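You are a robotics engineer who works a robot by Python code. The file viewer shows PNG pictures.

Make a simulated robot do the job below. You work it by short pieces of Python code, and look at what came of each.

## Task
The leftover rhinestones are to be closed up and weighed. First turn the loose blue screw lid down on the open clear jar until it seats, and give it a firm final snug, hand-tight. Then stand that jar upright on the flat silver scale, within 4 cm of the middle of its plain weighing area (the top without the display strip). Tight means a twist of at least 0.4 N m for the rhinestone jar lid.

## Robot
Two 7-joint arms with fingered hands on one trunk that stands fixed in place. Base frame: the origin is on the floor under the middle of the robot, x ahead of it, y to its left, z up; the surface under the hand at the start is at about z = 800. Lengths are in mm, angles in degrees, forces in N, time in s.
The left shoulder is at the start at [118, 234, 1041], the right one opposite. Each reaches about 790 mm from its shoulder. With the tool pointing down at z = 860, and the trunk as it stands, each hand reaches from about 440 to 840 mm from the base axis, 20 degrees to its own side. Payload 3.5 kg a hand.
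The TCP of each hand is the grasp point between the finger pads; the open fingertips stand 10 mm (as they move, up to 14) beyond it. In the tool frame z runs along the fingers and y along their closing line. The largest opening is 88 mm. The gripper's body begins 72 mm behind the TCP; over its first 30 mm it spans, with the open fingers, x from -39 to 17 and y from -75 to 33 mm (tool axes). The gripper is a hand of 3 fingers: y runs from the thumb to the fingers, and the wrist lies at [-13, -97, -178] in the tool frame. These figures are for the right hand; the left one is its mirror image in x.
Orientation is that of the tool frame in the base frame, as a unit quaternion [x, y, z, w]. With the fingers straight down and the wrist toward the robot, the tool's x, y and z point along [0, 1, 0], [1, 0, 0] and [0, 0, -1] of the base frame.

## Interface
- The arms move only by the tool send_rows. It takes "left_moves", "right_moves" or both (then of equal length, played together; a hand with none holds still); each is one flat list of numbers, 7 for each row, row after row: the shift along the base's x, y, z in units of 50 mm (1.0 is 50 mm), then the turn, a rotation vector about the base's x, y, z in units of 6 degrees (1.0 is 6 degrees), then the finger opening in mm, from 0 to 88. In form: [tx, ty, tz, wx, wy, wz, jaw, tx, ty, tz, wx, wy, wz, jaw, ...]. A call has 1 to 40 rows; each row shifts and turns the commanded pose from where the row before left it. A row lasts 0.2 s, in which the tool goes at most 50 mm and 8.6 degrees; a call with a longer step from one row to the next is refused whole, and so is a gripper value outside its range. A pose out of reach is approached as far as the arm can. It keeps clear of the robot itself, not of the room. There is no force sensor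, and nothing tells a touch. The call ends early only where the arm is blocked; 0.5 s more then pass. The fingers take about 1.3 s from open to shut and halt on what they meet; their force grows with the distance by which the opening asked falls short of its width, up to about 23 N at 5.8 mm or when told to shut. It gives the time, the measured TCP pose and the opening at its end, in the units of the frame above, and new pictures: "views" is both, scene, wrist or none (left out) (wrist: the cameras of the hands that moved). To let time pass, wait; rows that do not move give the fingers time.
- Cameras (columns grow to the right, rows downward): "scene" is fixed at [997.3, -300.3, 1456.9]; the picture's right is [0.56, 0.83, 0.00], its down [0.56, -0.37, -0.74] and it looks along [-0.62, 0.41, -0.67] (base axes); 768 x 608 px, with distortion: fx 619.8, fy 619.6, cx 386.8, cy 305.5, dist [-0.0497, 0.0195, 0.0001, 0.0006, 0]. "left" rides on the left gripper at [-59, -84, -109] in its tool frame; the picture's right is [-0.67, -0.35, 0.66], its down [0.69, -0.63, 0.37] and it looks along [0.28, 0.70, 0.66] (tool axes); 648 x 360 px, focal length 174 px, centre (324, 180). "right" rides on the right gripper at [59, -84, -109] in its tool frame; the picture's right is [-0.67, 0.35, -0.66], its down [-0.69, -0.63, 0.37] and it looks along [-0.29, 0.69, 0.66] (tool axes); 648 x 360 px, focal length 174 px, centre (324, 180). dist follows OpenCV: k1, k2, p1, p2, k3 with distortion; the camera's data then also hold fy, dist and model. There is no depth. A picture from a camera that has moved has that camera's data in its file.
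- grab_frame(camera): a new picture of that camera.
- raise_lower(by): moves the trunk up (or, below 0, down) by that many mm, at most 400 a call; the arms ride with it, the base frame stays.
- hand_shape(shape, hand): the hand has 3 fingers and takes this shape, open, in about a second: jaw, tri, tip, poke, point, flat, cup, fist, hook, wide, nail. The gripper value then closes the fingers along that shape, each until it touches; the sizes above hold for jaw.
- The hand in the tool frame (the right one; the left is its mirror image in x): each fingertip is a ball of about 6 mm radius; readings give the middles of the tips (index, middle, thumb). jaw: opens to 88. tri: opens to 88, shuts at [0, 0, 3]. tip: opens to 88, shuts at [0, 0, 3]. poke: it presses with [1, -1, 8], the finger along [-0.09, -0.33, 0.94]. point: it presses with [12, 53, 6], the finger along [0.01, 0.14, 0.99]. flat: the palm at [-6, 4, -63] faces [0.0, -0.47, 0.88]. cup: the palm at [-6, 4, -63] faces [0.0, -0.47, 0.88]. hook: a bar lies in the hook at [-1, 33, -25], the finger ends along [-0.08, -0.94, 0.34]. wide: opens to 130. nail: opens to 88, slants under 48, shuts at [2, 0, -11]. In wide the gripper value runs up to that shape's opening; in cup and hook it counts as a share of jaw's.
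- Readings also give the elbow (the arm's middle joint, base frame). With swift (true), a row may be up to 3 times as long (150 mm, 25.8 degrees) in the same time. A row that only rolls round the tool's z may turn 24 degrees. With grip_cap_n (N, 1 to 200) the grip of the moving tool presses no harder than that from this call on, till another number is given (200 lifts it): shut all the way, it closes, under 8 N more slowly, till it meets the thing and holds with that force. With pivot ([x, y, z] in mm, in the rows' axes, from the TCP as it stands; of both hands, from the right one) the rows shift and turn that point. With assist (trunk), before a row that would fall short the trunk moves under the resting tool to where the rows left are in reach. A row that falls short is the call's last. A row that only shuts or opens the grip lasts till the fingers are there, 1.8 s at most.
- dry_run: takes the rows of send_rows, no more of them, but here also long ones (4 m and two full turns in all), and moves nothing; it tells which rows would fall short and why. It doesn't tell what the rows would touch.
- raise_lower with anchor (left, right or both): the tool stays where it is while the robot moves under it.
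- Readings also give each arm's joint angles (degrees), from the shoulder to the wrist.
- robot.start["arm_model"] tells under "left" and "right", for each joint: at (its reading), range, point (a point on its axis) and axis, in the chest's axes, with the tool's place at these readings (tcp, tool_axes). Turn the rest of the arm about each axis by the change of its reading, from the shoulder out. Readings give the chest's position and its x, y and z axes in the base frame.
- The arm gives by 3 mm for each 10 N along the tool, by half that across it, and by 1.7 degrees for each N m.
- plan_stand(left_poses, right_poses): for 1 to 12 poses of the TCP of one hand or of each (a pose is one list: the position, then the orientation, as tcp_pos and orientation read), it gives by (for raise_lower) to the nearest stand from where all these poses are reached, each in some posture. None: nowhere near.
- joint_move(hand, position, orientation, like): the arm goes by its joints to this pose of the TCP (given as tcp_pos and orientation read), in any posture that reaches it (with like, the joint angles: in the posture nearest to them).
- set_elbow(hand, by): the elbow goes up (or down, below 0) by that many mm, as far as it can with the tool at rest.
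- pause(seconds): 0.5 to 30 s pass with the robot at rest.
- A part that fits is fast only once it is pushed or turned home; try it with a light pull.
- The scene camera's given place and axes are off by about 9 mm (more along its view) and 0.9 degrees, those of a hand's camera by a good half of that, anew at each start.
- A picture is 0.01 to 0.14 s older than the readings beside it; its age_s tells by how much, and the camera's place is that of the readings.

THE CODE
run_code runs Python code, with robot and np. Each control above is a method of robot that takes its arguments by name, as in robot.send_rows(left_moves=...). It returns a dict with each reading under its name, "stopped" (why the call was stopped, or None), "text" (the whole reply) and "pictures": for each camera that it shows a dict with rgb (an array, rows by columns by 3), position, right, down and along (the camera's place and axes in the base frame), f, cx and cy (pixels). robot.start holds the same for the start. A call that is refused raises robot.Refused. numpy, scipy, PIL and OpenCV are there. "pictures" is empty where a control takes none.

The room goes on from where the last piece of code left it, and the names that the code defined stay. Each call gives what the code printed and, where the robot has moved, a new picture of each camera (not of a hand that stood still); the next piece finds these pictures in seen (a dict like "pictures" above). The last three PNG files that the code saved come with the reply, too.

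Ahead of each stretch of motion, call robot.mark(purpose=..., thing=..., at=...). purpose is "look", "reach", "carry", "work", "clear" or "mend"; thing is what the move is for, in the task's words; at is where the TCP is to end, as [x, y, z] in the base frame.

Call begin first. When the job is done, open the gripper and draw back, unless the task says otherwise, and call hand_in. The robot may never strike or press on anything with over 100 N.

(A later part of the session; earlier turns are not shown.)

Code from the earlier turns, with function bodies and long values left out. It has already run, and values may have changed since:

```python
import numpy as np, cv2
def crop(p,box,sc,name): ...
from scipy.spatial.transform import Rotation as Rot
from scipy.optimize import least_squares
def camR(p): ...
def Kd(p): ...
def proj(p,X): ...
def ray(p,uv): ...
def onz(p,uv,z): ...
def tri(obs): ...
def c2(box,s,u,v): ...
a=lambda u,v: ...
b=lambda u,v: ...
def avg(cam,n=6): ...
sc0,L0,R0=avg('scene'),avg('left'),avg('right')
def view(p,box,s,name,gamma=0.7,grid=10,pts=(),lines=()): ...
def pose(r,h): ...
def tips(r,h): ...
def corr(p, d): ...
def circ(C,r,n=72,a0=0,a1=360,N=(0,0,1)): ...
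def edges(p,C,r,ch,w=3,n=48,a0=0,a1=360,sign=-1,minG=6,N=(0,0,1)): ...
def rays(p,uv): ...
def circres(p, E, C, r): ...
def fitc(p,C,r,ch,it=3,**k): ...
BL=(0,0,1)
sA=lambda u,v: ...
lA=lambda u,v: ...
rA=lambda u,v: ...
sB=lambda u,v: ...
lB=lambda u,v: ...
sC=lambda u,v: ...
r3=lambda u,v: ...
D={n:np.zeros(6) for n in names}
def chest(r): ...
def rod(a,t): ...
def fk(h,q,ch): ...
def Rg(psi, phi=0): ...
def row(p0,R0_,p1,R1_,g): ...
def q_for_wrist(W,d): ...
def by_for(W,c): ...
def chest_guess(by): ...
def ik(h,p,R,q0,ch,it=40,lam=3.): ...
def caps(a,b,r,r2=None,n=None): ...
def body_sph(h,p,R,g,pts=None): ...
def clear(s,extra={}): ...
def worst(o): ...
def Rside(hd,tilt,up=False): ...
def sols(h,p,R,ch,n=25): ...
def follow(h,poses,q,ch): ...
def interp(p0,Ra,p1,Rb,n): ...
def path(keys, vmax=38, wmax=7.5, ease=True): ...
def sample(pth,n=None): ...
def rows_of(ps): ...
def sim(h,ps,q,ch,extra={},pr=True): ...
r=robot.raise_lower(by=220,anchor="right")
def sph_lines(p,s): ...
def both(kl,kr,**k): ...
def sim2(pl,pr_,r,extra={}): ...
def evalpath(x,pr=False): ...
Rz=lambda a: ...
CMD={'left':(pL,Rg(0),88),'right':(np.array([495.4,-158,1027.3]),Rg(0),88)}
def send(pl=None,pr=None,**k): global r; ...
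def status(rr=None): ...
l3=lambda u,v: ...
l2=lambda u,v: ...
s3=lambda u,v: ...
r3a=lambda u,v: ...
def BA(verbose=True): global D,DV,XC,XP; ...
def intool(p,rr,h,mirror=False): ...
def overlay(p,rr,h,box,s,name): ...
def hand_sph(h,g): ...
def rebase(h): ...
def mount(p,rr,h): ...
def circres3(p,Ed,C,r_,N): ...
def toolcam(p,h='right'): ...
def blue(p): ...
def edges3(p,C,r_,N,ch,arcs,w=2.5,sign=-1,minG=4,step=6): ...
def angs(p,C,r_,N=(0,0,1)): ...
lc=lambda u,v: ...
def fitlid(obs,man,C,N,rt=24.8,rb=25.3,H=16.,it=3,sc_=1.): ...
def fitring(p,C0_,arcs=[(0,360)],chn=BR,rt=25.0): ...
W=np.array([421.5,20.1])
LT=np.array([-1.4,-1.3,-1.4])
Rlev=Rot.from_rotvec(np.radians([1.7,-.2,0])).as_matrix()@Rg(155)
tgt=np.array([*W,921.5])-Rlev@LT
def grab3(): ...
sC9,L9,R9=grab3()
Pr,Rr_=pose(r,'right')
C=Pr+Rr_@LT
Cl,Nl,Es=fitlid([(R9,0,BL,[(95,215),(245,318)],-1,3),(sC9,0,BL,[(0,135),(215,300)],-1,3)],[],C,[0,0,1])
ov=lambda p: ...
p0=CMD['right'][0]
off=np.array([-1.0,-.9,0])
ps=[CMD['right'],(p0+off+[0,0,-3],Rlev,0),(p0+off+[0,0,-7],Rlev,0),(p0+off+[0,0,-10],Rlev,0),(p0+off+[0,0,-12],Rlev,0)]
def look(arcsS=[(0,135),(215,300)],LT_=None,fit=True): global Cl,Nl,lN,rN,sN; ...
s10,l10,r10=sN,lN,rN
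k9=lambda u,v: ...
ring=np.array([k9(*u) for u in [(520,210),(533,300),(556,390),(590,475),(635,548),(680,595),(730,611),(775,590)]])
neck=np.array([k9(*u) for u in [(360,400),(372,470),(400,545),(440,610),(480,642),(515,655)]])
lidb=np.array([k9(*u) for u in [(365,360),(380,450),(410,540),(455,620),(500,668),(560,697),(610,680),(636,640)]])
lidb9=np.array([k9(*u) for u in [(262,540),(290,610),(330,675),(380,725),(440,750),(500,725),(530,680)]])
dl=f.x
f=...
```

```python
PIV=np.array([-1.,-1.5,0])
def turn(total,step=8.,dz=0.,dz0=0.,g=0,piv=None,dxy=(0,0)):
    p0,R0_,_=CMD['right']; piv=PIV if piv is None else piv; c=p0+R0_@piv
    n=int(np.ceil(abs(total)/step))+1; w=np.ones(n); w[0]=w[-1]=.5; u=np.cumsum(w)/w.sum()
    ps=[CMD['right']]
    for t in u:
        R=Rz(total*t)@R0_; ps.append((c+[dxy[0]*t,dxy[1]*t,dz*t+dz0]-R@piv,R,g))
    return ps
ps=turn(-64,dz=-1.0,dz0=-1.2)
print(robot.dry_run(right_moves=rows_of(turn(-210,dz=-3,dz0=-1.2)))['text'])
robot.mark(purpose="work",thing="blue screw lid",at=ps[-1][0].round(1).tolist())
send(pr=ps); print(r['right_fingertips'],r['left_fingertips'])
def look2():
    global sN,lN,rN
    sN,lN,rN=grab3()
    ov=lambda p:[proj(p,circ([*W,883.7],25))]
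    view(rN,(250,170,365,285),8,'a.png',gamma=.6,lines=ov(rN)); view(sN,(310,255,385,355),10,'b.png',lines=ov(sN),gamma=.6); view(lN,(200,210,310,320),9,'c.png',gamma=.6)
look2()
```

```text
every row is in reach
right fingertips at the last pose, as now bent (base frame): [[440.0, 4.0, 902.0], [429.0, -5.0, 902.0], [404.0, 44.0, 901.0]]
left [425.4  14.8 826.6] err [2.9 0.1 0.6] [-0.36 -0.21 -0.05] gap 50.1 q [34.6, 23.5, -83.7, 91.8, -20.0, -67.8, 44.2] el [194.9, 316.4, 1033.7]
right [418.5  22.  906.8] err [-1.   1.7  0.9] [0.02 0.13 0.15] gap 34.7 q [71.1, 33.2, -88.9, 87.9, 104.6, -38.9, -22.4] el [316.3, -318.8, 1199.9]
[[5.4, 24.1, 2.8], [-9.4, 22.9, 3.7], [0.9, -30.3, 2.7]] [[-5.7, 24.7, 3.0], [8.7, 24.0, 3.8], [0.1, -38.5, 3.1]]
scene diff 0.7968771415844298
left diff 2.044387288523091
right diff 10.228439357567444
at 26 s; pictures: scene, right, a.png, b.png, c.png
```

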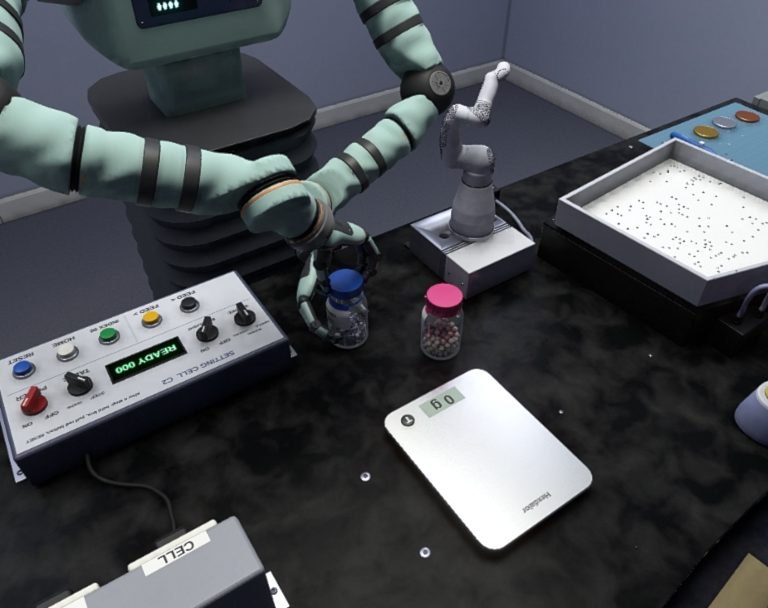

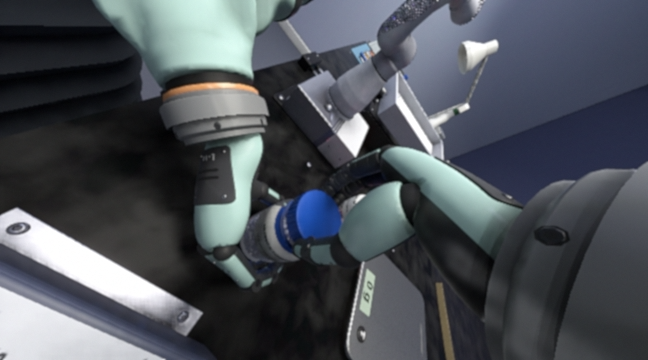

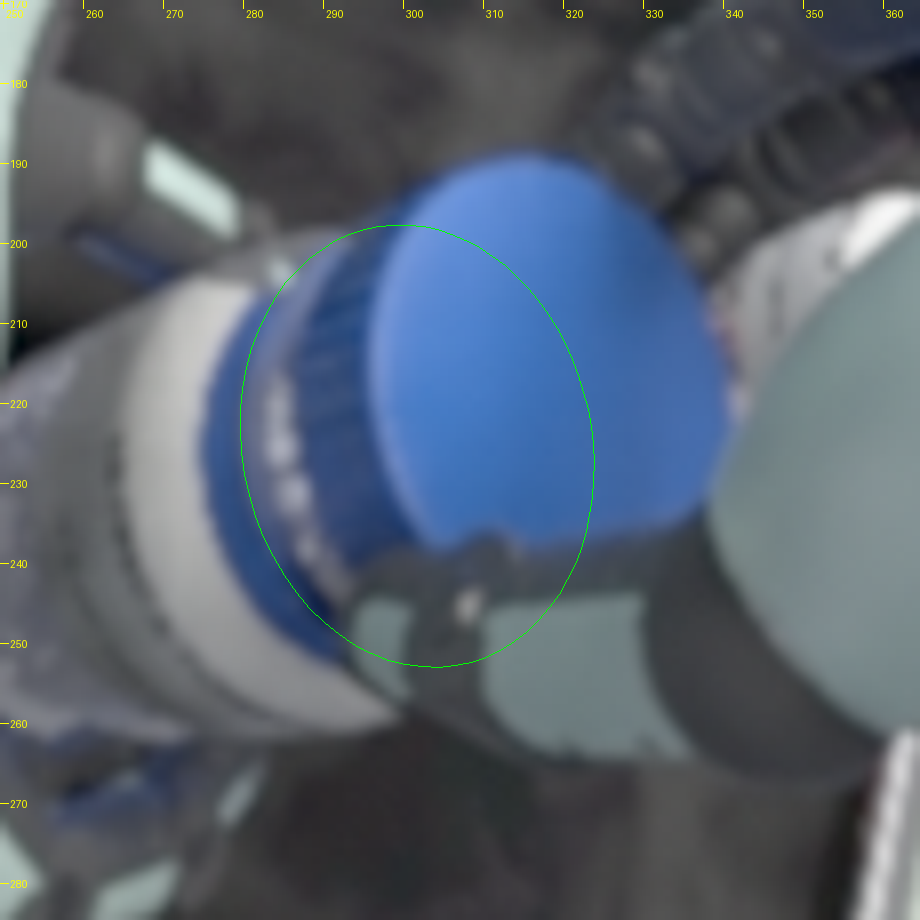

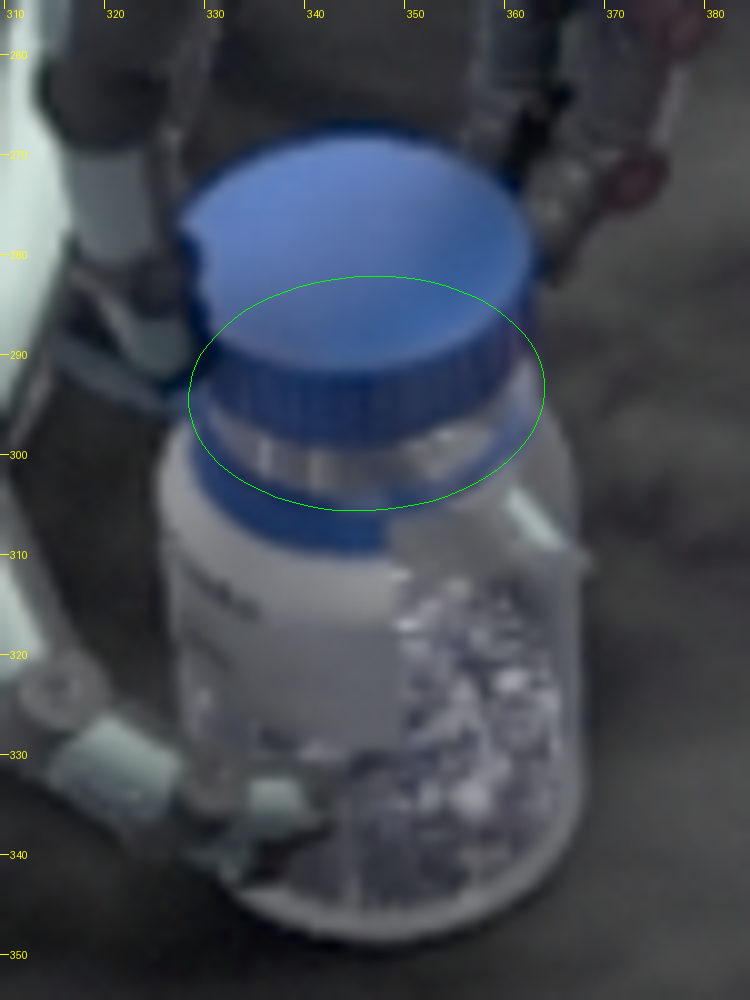

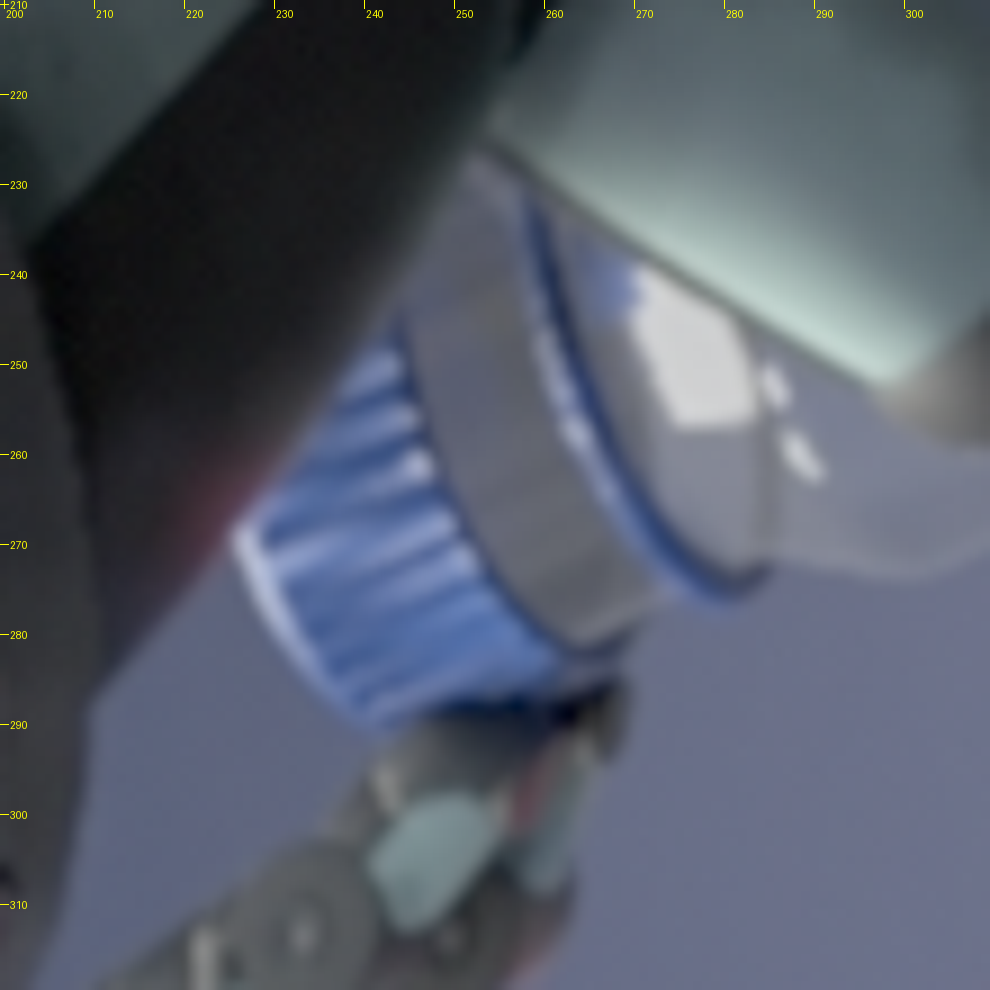

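```python
s11,l11,r11=sN,lN,rN
def inhand(p,z=-1.4):
    q=dict(p); t_=toolcam(R0)
    for k in ('position','right','down','along'): q[k]=t_[k]
    e=edges3(q,[-2,-.5,z],24.8,[0,0,1],BL,[(0,360)],w=3)
    e=e[(e[:,1]<233)&~((e[:,1]<197)&(e[:,0]<308))&~((e[:,0]>334)&(e[:,1]>205))]
    f=least_squares(lambda x:circres3(q,e,np.array([x[0],x[1],z]),24.8,[0,0,1]),[0,0],loss='soft_l1',f_scale=.3); return f.x
print('in hand',inhand(R9),inhand(r10),inhand(r11))
Pr,Rr_=pose(r,'right'); C=Pr+Rr_@LT; print('arm',C)
Cl,Nl,Es=fitlid([(r11,0,BL,[(35,130),(180,255)],-1,3),(s11,0,BL,[(-75,40),(85,205)],-1,3)],[],C,[0,0,1])
def lid_left(p,pts):
    e=np.array([k9(*u) for u in pts])
    f=least_squares(lambda x:np.r_[circres3(p,e,np.array([W[0]+x[0],W[1]+x[1],x[2]])+dl,25.3,[0,0,1])/.6,x[:2]/2],[0,0,895]); print('lid bottom',f.x,f.fun.round(1))
lid_left(l10,[(365,360),(380,450),(410,540),(455,620),(500,668),(560,697),(610,680),(636,640)])
lid_left(l11,[(393,330),(408,410),(435,490),(470,565),(520,630),(580,678),(615,665),(634,632)])
view(s11,(315,255,380,315),16,'a.png',lines=[proj(s11,circ(Cl,24.8,N=Nl)),proj(s11,circ(Cl-15*Nl,25.3,N=Nl))],pts=Es[1],gamma=.6)
view(r11,(275,178,355,255),12,'b.png',gamma=.6,lines=[proj(r11,circ(Cl,24.8,N=Nl))],pts=Es[0])
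```

```text
in hand [-2.223 -0.293] [-2.903 -0.463] [-1.875 -0.48 ]
arm [419.889  20.714 908.223]
C [420.45  19.31 908.86] tilt deg [-0.47 -0.02] sd [0.88 0.99 1.15] [0.59 0.68] cam [-0.  -0.1 -0.1  0.   0.1  0.1] cost 3.31 [27, 39]
lid bottom [  0.837   0.239 897.972] [-1.2 -0.2  0.5  0.7  0.3 -0.3 -0.4 -0.   0.4  0.1]
lid bottom [  1.885  -1.459 896.423] [-1.2 -0.7 -0.5  0.1  0.1  1.8 -0.2 -2.5  0.9 -0.7]
at 26 s; pictures: a.png, b.png
```

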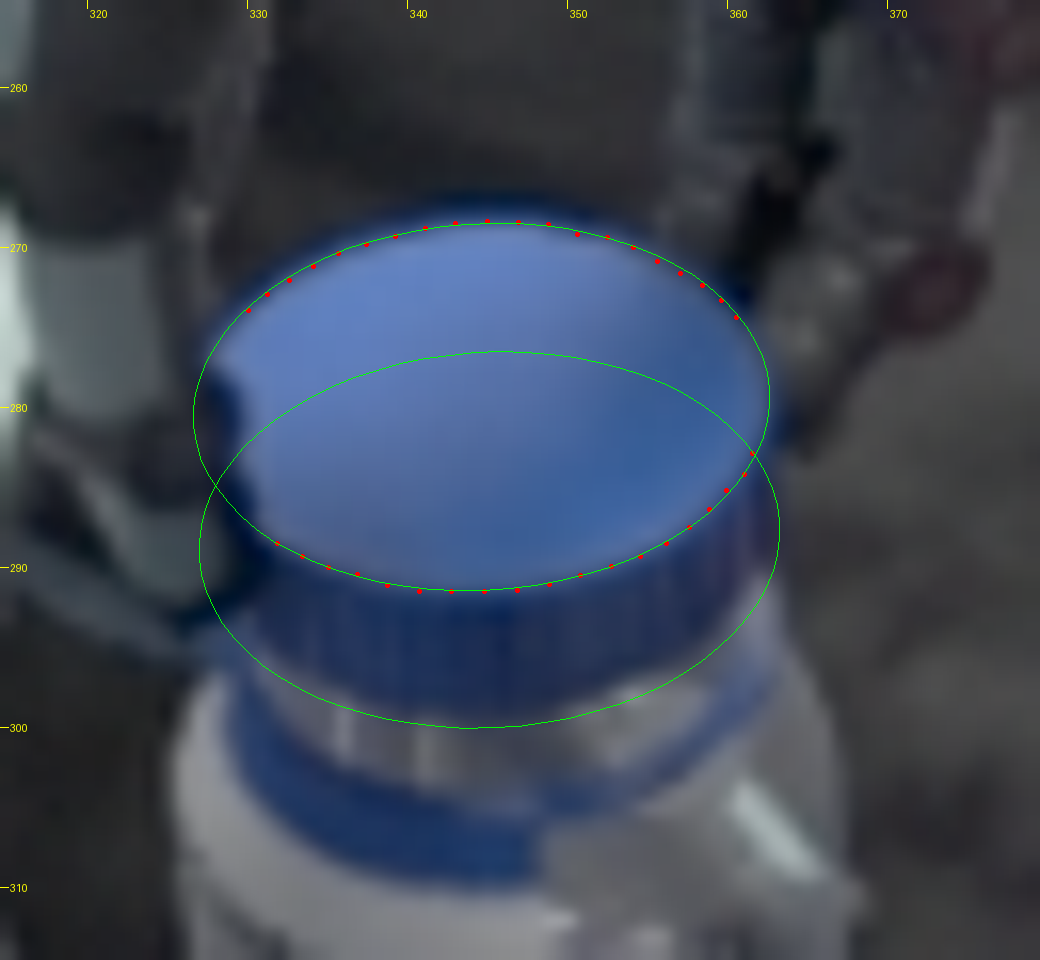

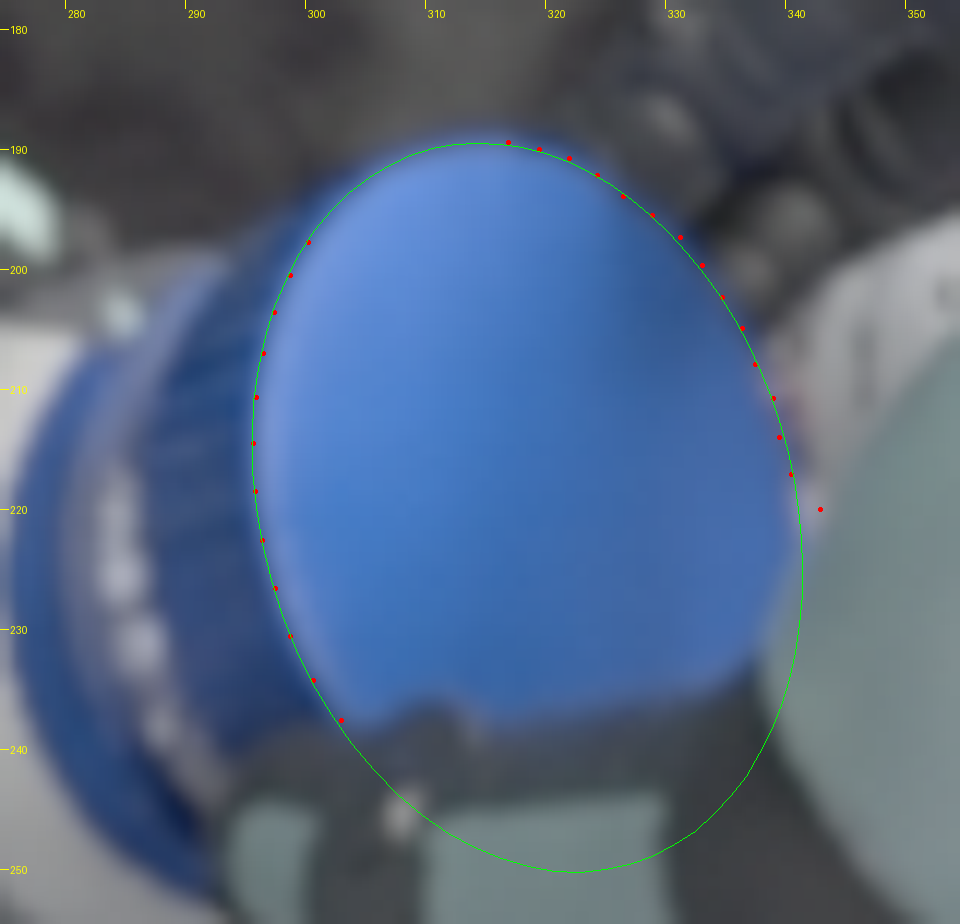

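```python
ps=turn(-141,dz=-3.0,dz0=-1.0,dxy=(.5,.3))
d=robot.dry_run(right_moves=rows_of(ps))['text']; print(d)
if d.startswith('every'):
    robot.mark(purpose="work",thing="blue screw lid",at=ps[-1][0].round(1).tolist())
    send(pr=ps); print(r['right_fingertips'],r['left_fingertips'])
    look2(); print('in hand',inhand(rN))
```

```text
every row is in reach
right fingertips at the last pose, as now bent (base frame): [[443.0, 6.0, 899.0], [431.0, -3.0, 899.0], [405.0, 44.0, 899.0]]
left [423.7  15.  826.2] err [1.2 0.3 0.2] [-0.43 -0.07 -0.21] gap 47.5 q [34.6, 23.6, -83.8, 91.8, -20.1, -67.6, 44.3] el [194.9, 316.4, 1033.7]
right [423.5  19.8 901.9] err [0.8 1.2 0. ] [0.02 0.04 0.24] gap 35.3 q [44.2, -4.1, -53.6, 76.4, 63.0, -155.8, 172.1] el [230.6, -169.0, 1056.1]
[[5.3, 23.3, 3.4], [-8.8, 23.9, 2.9], [-1.1, -29.2, 2.7]] [[-4.1, 23.5, 2.4], [9.2, 22.8, 4.8], [0.1, -39.1, 2.0]]
scene diff 0.797472502055921
left diff 1.0467635459533609
right diff 2.0150891632373114
in hand [-3.688 -0.209]
at 31 s; pictures: scene, right, a.png, b.png, c.png
```

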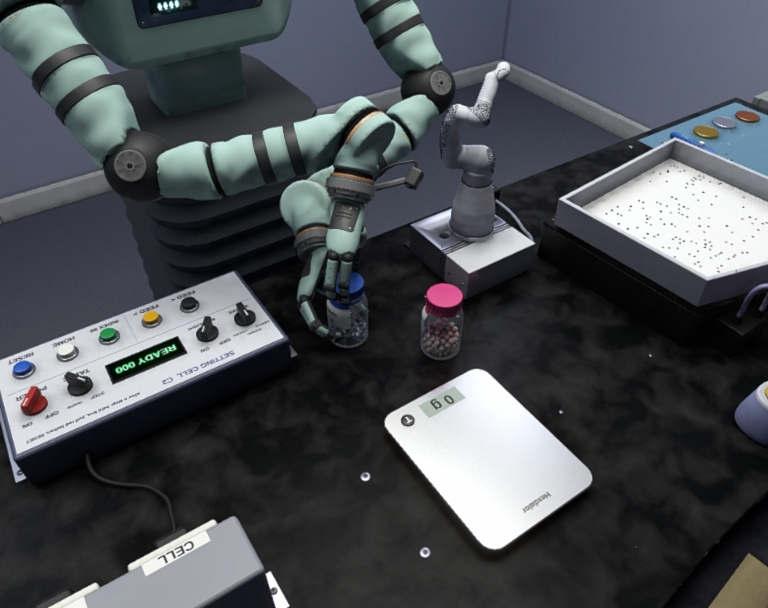

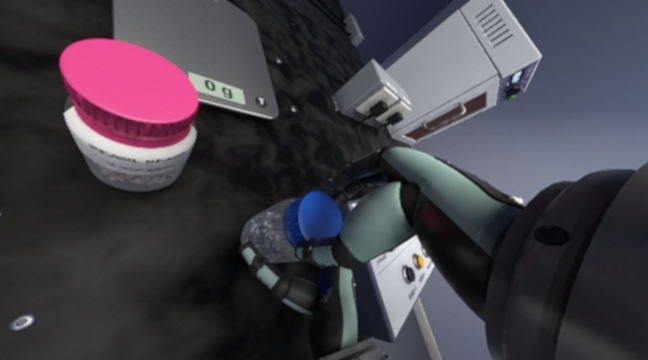

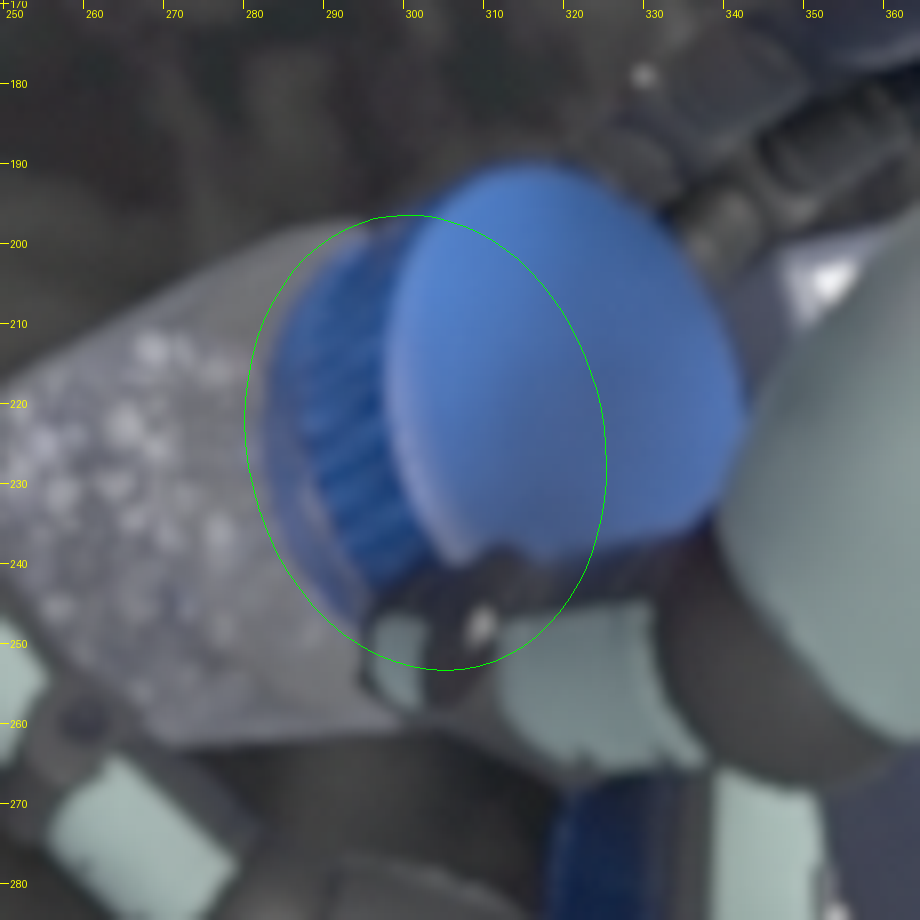

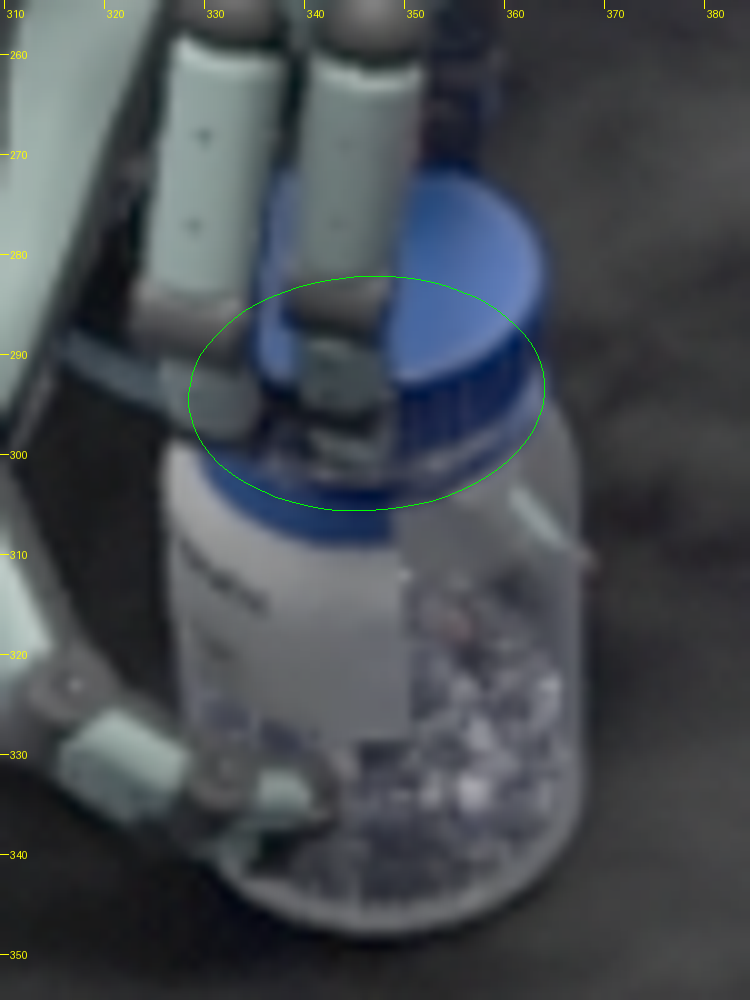

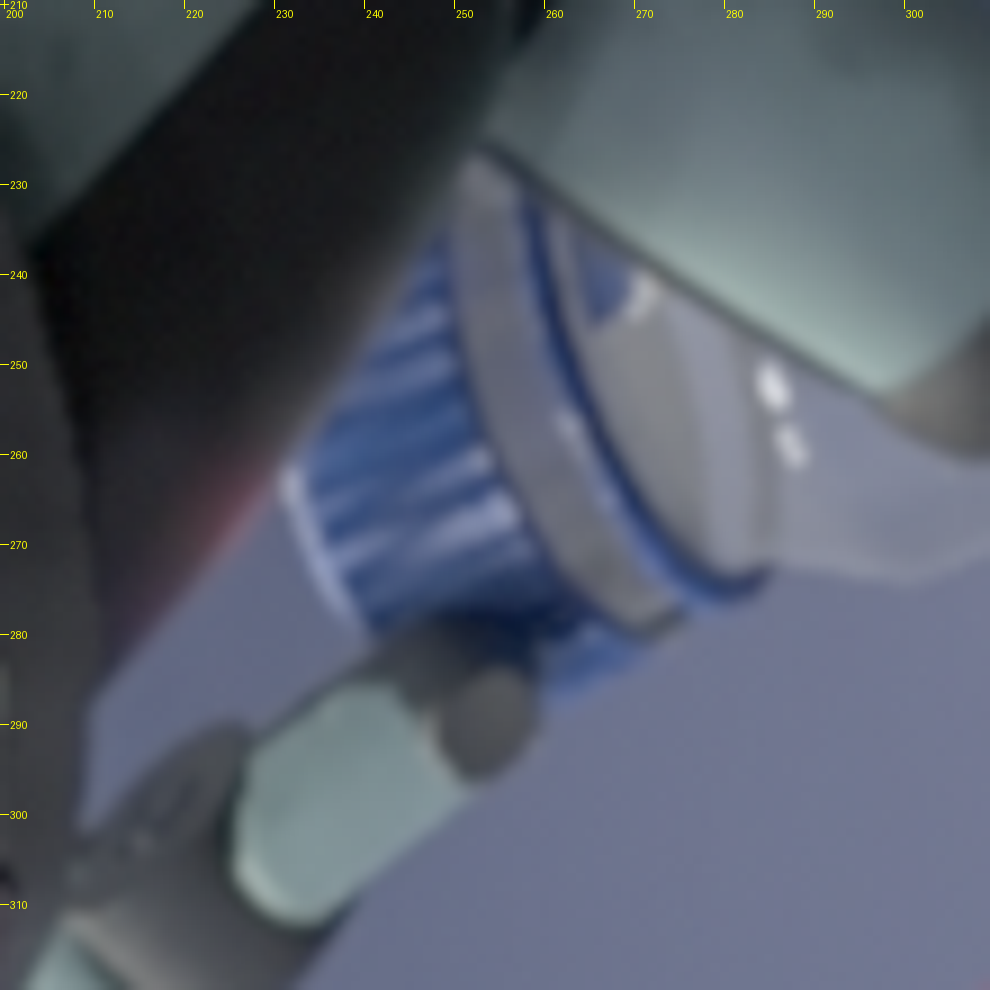

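```python
s12,l12,r12=sN,lN,rN
Pr,Rr_=pose(r,'right'); C=Pr+Rr_@LT; print('arm',C)
Cl,Nl,Es=fitlid([(r12,0,BL,[(-105,-5),(40,115)],-1,3),(s12,0,BL,[(-15,135)],-1,3)],[],C,[0,0,1])
lid_left(l12,[(445,230),(455,320),(480,420),(515,500),(555,575),(600,620),(650,643),(685,620)])
sl=body_sph('left',*pose(r,'left'),56,fk('left',r['left_joint angles'],chest(r))[2])
sr=body_sph('right',*pose(r,'right'),50,fk('right',r['right_joint angles'],chest(r))[2]); print('arms',clear(sr[sr[:,3]>14],{'o':sl})['o'])
print(CMD['right'][0])
```

```text
arm [421.615  19.924 903.328]
C [420.64  19.34 905.1 ] tilt deg [-0.47 -0.24] sd [0.93 1.1  1.08] [0.9  0.71] cam [ 0.3  0.7  0.  -0.3 -0.7 -0. ] cost 3.25 [28, 24]
lid bottom [  1.345  -1.34  890.734] [-0.9 -0.6 -0.1 -0.2  0.8  0.3  0.2 -1.3  0.7 -0.7]
arms 71.06459997247235
[422.747  18.588 901.873]
at 31 s; pictures: none, as the robot has not moved
```

```python
AXC=np.array([421.2,18.7])
def windback(psi0,psi1,z,step=12.,g=68):
    p0,R0_,_=CMD['right']; ps=[CMD['right'],(p0,R0_,g)]
    pa=np.array([*AXC,z])-Rg(psi0+5)@PIV; ps.append((pa,Rg(psi0+5),g))
    n=int(np.ceil((psi1-psi0-5)/step)); w=np.ones(n); w[-1]=.6; u=np.cumsum(w)/w.sum()
    for t in u:
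        R=Rg(psi0+5+(psi1-psi0-5)*t); ps.append((np.array([*AXC,z])-R@PIV,R,g))
    return ps
ps=windback(-50,150,899.8,step=8.3)
d=robot.dry_run(right_moves=rows_of(ps))['text']; print(d,len(ps))
ps12=windback(-50,150,899.8,step=13)
try: print(robot.dry_run(right_moves=rows_of(ps12))['text'])
except Exception as e: print('ref',e)
q=np.array(r['right_joint angles'])
for p_,R_,g_ in ps[::3]+[ps[-1]]:
    q,ok=ik('right',p_,R_,q,chest(r)); pts=fk('right',q,chest(r))[2]; sr=body_sph('right',p_,R_,g_,pts); print(q.round(),ok,pts[3].round(),round(clear(sr,{'o':sl})['o']),round(clear(sr[sr[:,3]>14],{'o':sl})['o']))
```

```text
every row is in reach
right fingertips at the last pose, as now bent (base frame): [[398.0, 28.0, 897.0], [404.0, 41.0, 897.0], [446.0, 7.0, 897.0]] 27
every row is in reach
right fingertips at the last pose, as now bent (base frame): [[397.0, 28.0, 897.0], [404.0, 40.0, 897.0], [446.0, 7.0, 897.0]]
[  44.   -4.  -52.   76.   61. -155.  170.] True [ 225. -167. 1052.] 45 71
[  48.    5.  -62.   84.   61. -140.  158.] True [ 249. -207. 1065.] 36 70
[  54.   16.  -73.   95.   55. -115.  134.] True [ 277. -256. 1096.] 26 64
[ 59.  25. -79. 100.  49. -89. 108.] True [ 292. -294. 1127.] 18 53
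[ 64.  31. -85. 101.  48. -63.  79.] True [ 302. -319. 1160.] 18 57
[ 73.  34. -95.  96.  62. -36.  42.] True [ 318. -319. 1205.] 25 76
[  80.   32. -102.   86.  113.  -27.  -26.] True [ 329. -298. 1232.] 30 84
[ 72.  27. -88.  73. 133. -56. -55.] True [ 322. -285. 1192.] 38 90
[ 73.  18. -85.  58. 144. -82. -73.] True [ 323. -240. 1182.] 33 86
[ 74.  13. -85.  49. 148. -94. -81.] True [ 321. -210. 1180.] 28 84
at 31 s; pictures: scene
```

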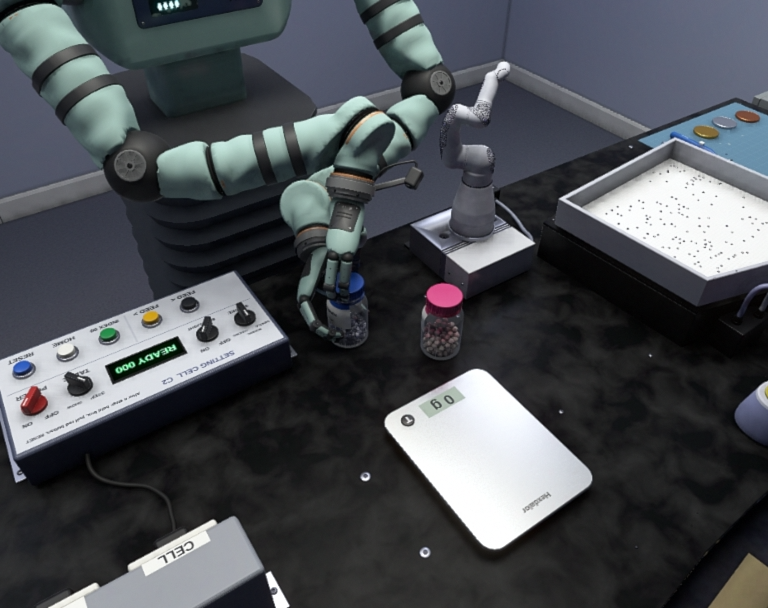

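```python
robot.mark(purpose="reach",thing="blue screw lid (new grip for the next stroke)",at=ps[-1][0].round(1).tolist())
try: send(pr=ps12)
except robot.Refused as e:
    print('refused',e); send(pr=ps)
print(r['right_fingertips'],r['left_fingertips'])
look2(); s13,l13,r13=sN,lN,rN
Cl,Nl,Es=fitlid([(rN,0,BL,[(90,210),(240,320)],-1,3),(sN,0,BL,[(0,135),(215,300)],-1,3)],[],[420.7,19.8,905],[0,0,1])
Pr,Rr_=pose(r,'right'); print('tool',Rr_.T@(Cl-Pr),inhand(rN,z=(Rr_.T@(Cl-Pr))[2]))
```

```text
left [423.8  14.5 826.2] err [ 1.3 -0.2  0.2] [-0.22 -0.09 -0.08] gap 47.8 q [34.5, 23.5, -83.8, 91.8, -20.0, -67.8, 44.2] el [194.9, 316.4, 1033.7]
right [419.4  20.4 900.6] err [-0.   1.8  0.8] [0.   0.   0.16] gap 69.4 q [72.1, 13.0, -80.6, 50.6, 144.7, -95.9, -78.1] el [323.1, -213.0, 1177.8]
[[4.4, 39.8, 4.0], [-8.8, 39.4, 2.4], [0.4, -41.2, 2.3]] [[-4.1, 23.5, 2.4], [9.2, 22.8, 4.8], [0.2, -37.9, 2.0]]
scene diff 0.7963824355811403
left diff 2.3888331618655694
right diff 0.8124785665294925
C [419.12  21.02 904.16] tilt deg [-0.4  -0.17] sd [1.4  1.35 1.84] [0.94 0.85] cam [ 0.1 -0.6 -0.7 -0.1  0.6  0.7] cost 3.18 [33, 36]
tool [-0.396  0.551 -3.557] [-0.469  0.844]
at 36 s; pictures: scene, right, a.png, b.png, c.png
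```

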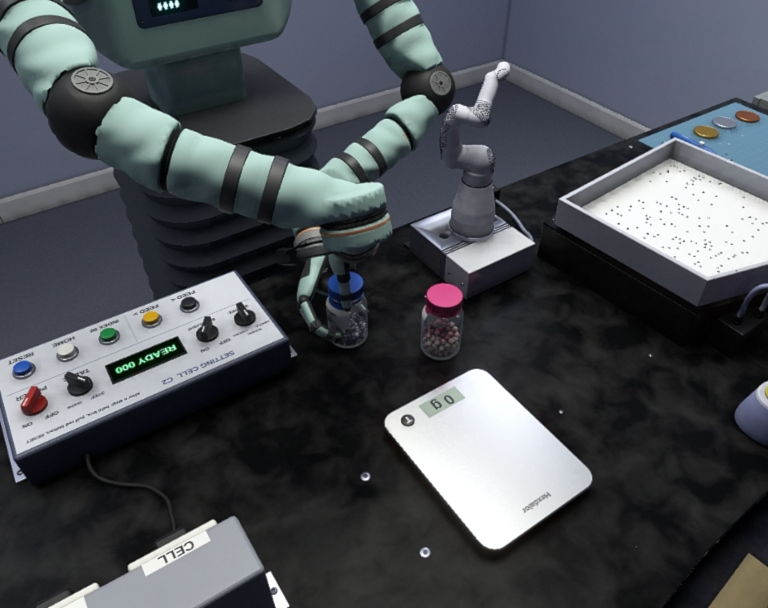

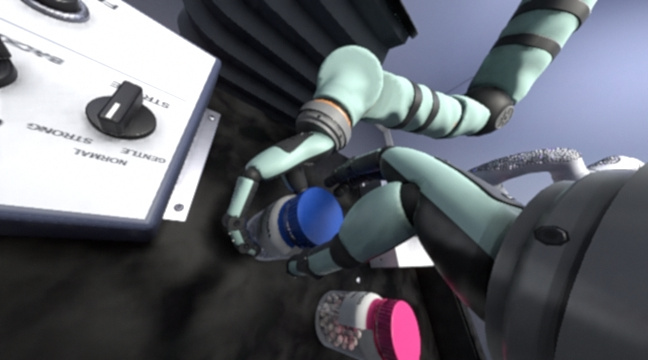

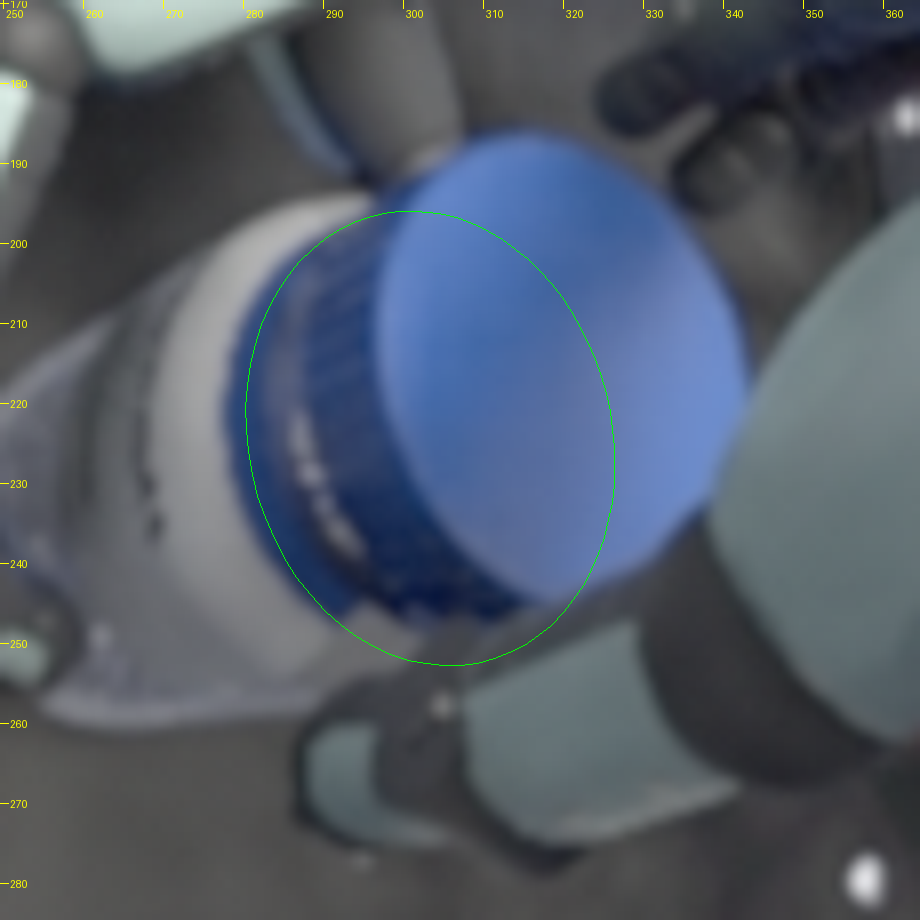

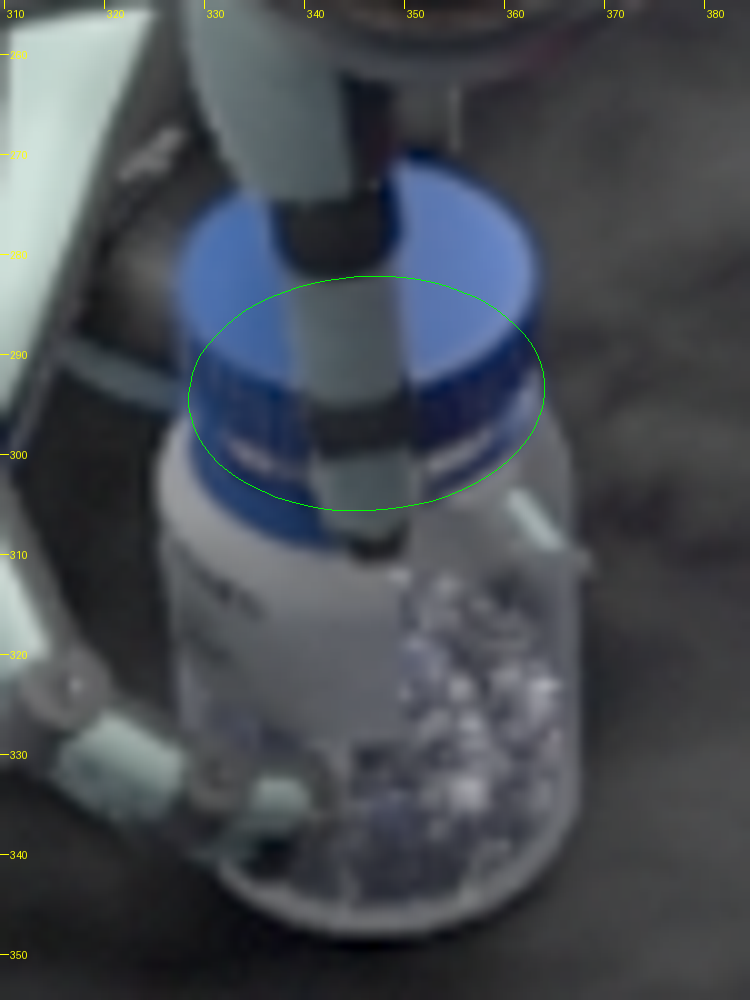

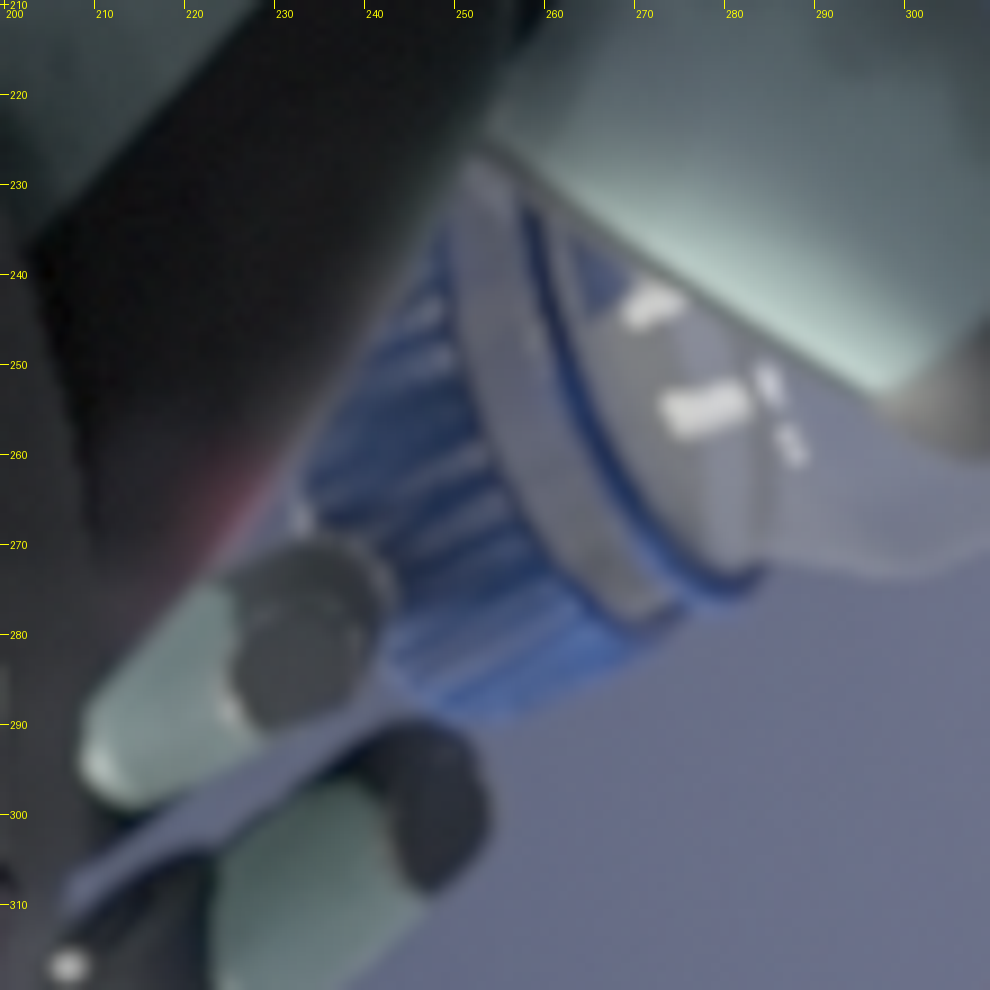

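```python
p0,R0_,_=CMD['right']; p1=p0+[-1.6,-.2,-.5]
ps=[CMD['right'],(p1,R0_,62),(p1,R0_,0)]; keep=CMD['right']; CMD['right']=ps[-1]; PIV=np.array([-1.3,-1.2,0])
ps=ps+[ps[-1]]+turn(-120,dz=-1.5,dz0=-.5)[1:]; CMD['right']=keep
robot.mark(purpose="work",thing="blue screw lid",at=ps[-1][0].round(1).tolist())
send(pr=ps); print(r['right_fingertips'],r['left_fingertips'])
look2(); print('in hand',inhand(rN,-4))
```

```text
left [423.7  14.6 826.1] err [ 1.2 -0.1  0.1] [-0.33 -0.05 -0.15] gap 47.8 q [34.7, 23.7, -83.7, 92.2, -19.8, -67.8, 44.0] el [197.2, 317.5, 1034.7]
right [420.1  22.2 897.1] err [ 0.2  1.6 -0.2] [ 0.34 -0.33  0.41] gap 35.9 q [62.1, 29.9, -83.7, 102.3, 46.3, -71.3, 89.7] el [300.6, -313.1, 1146.8]
[[5.6, 24.6, 3.2], [-9.2, 25.3, 4.4], [0.3, -29.0, 2.5]] [[-4.9, 23.5, 3.3], [9.3, 22.2, 3.8], [0.2, -37.9, 2.0]]
scene diff 0.7950346651133041
left diff 1.0523033836305442
right diff 7.238350194330133
in hand [-0.942  0.751]
at 41 s; pictures: scene, right, a.png, b.png, c.png
```

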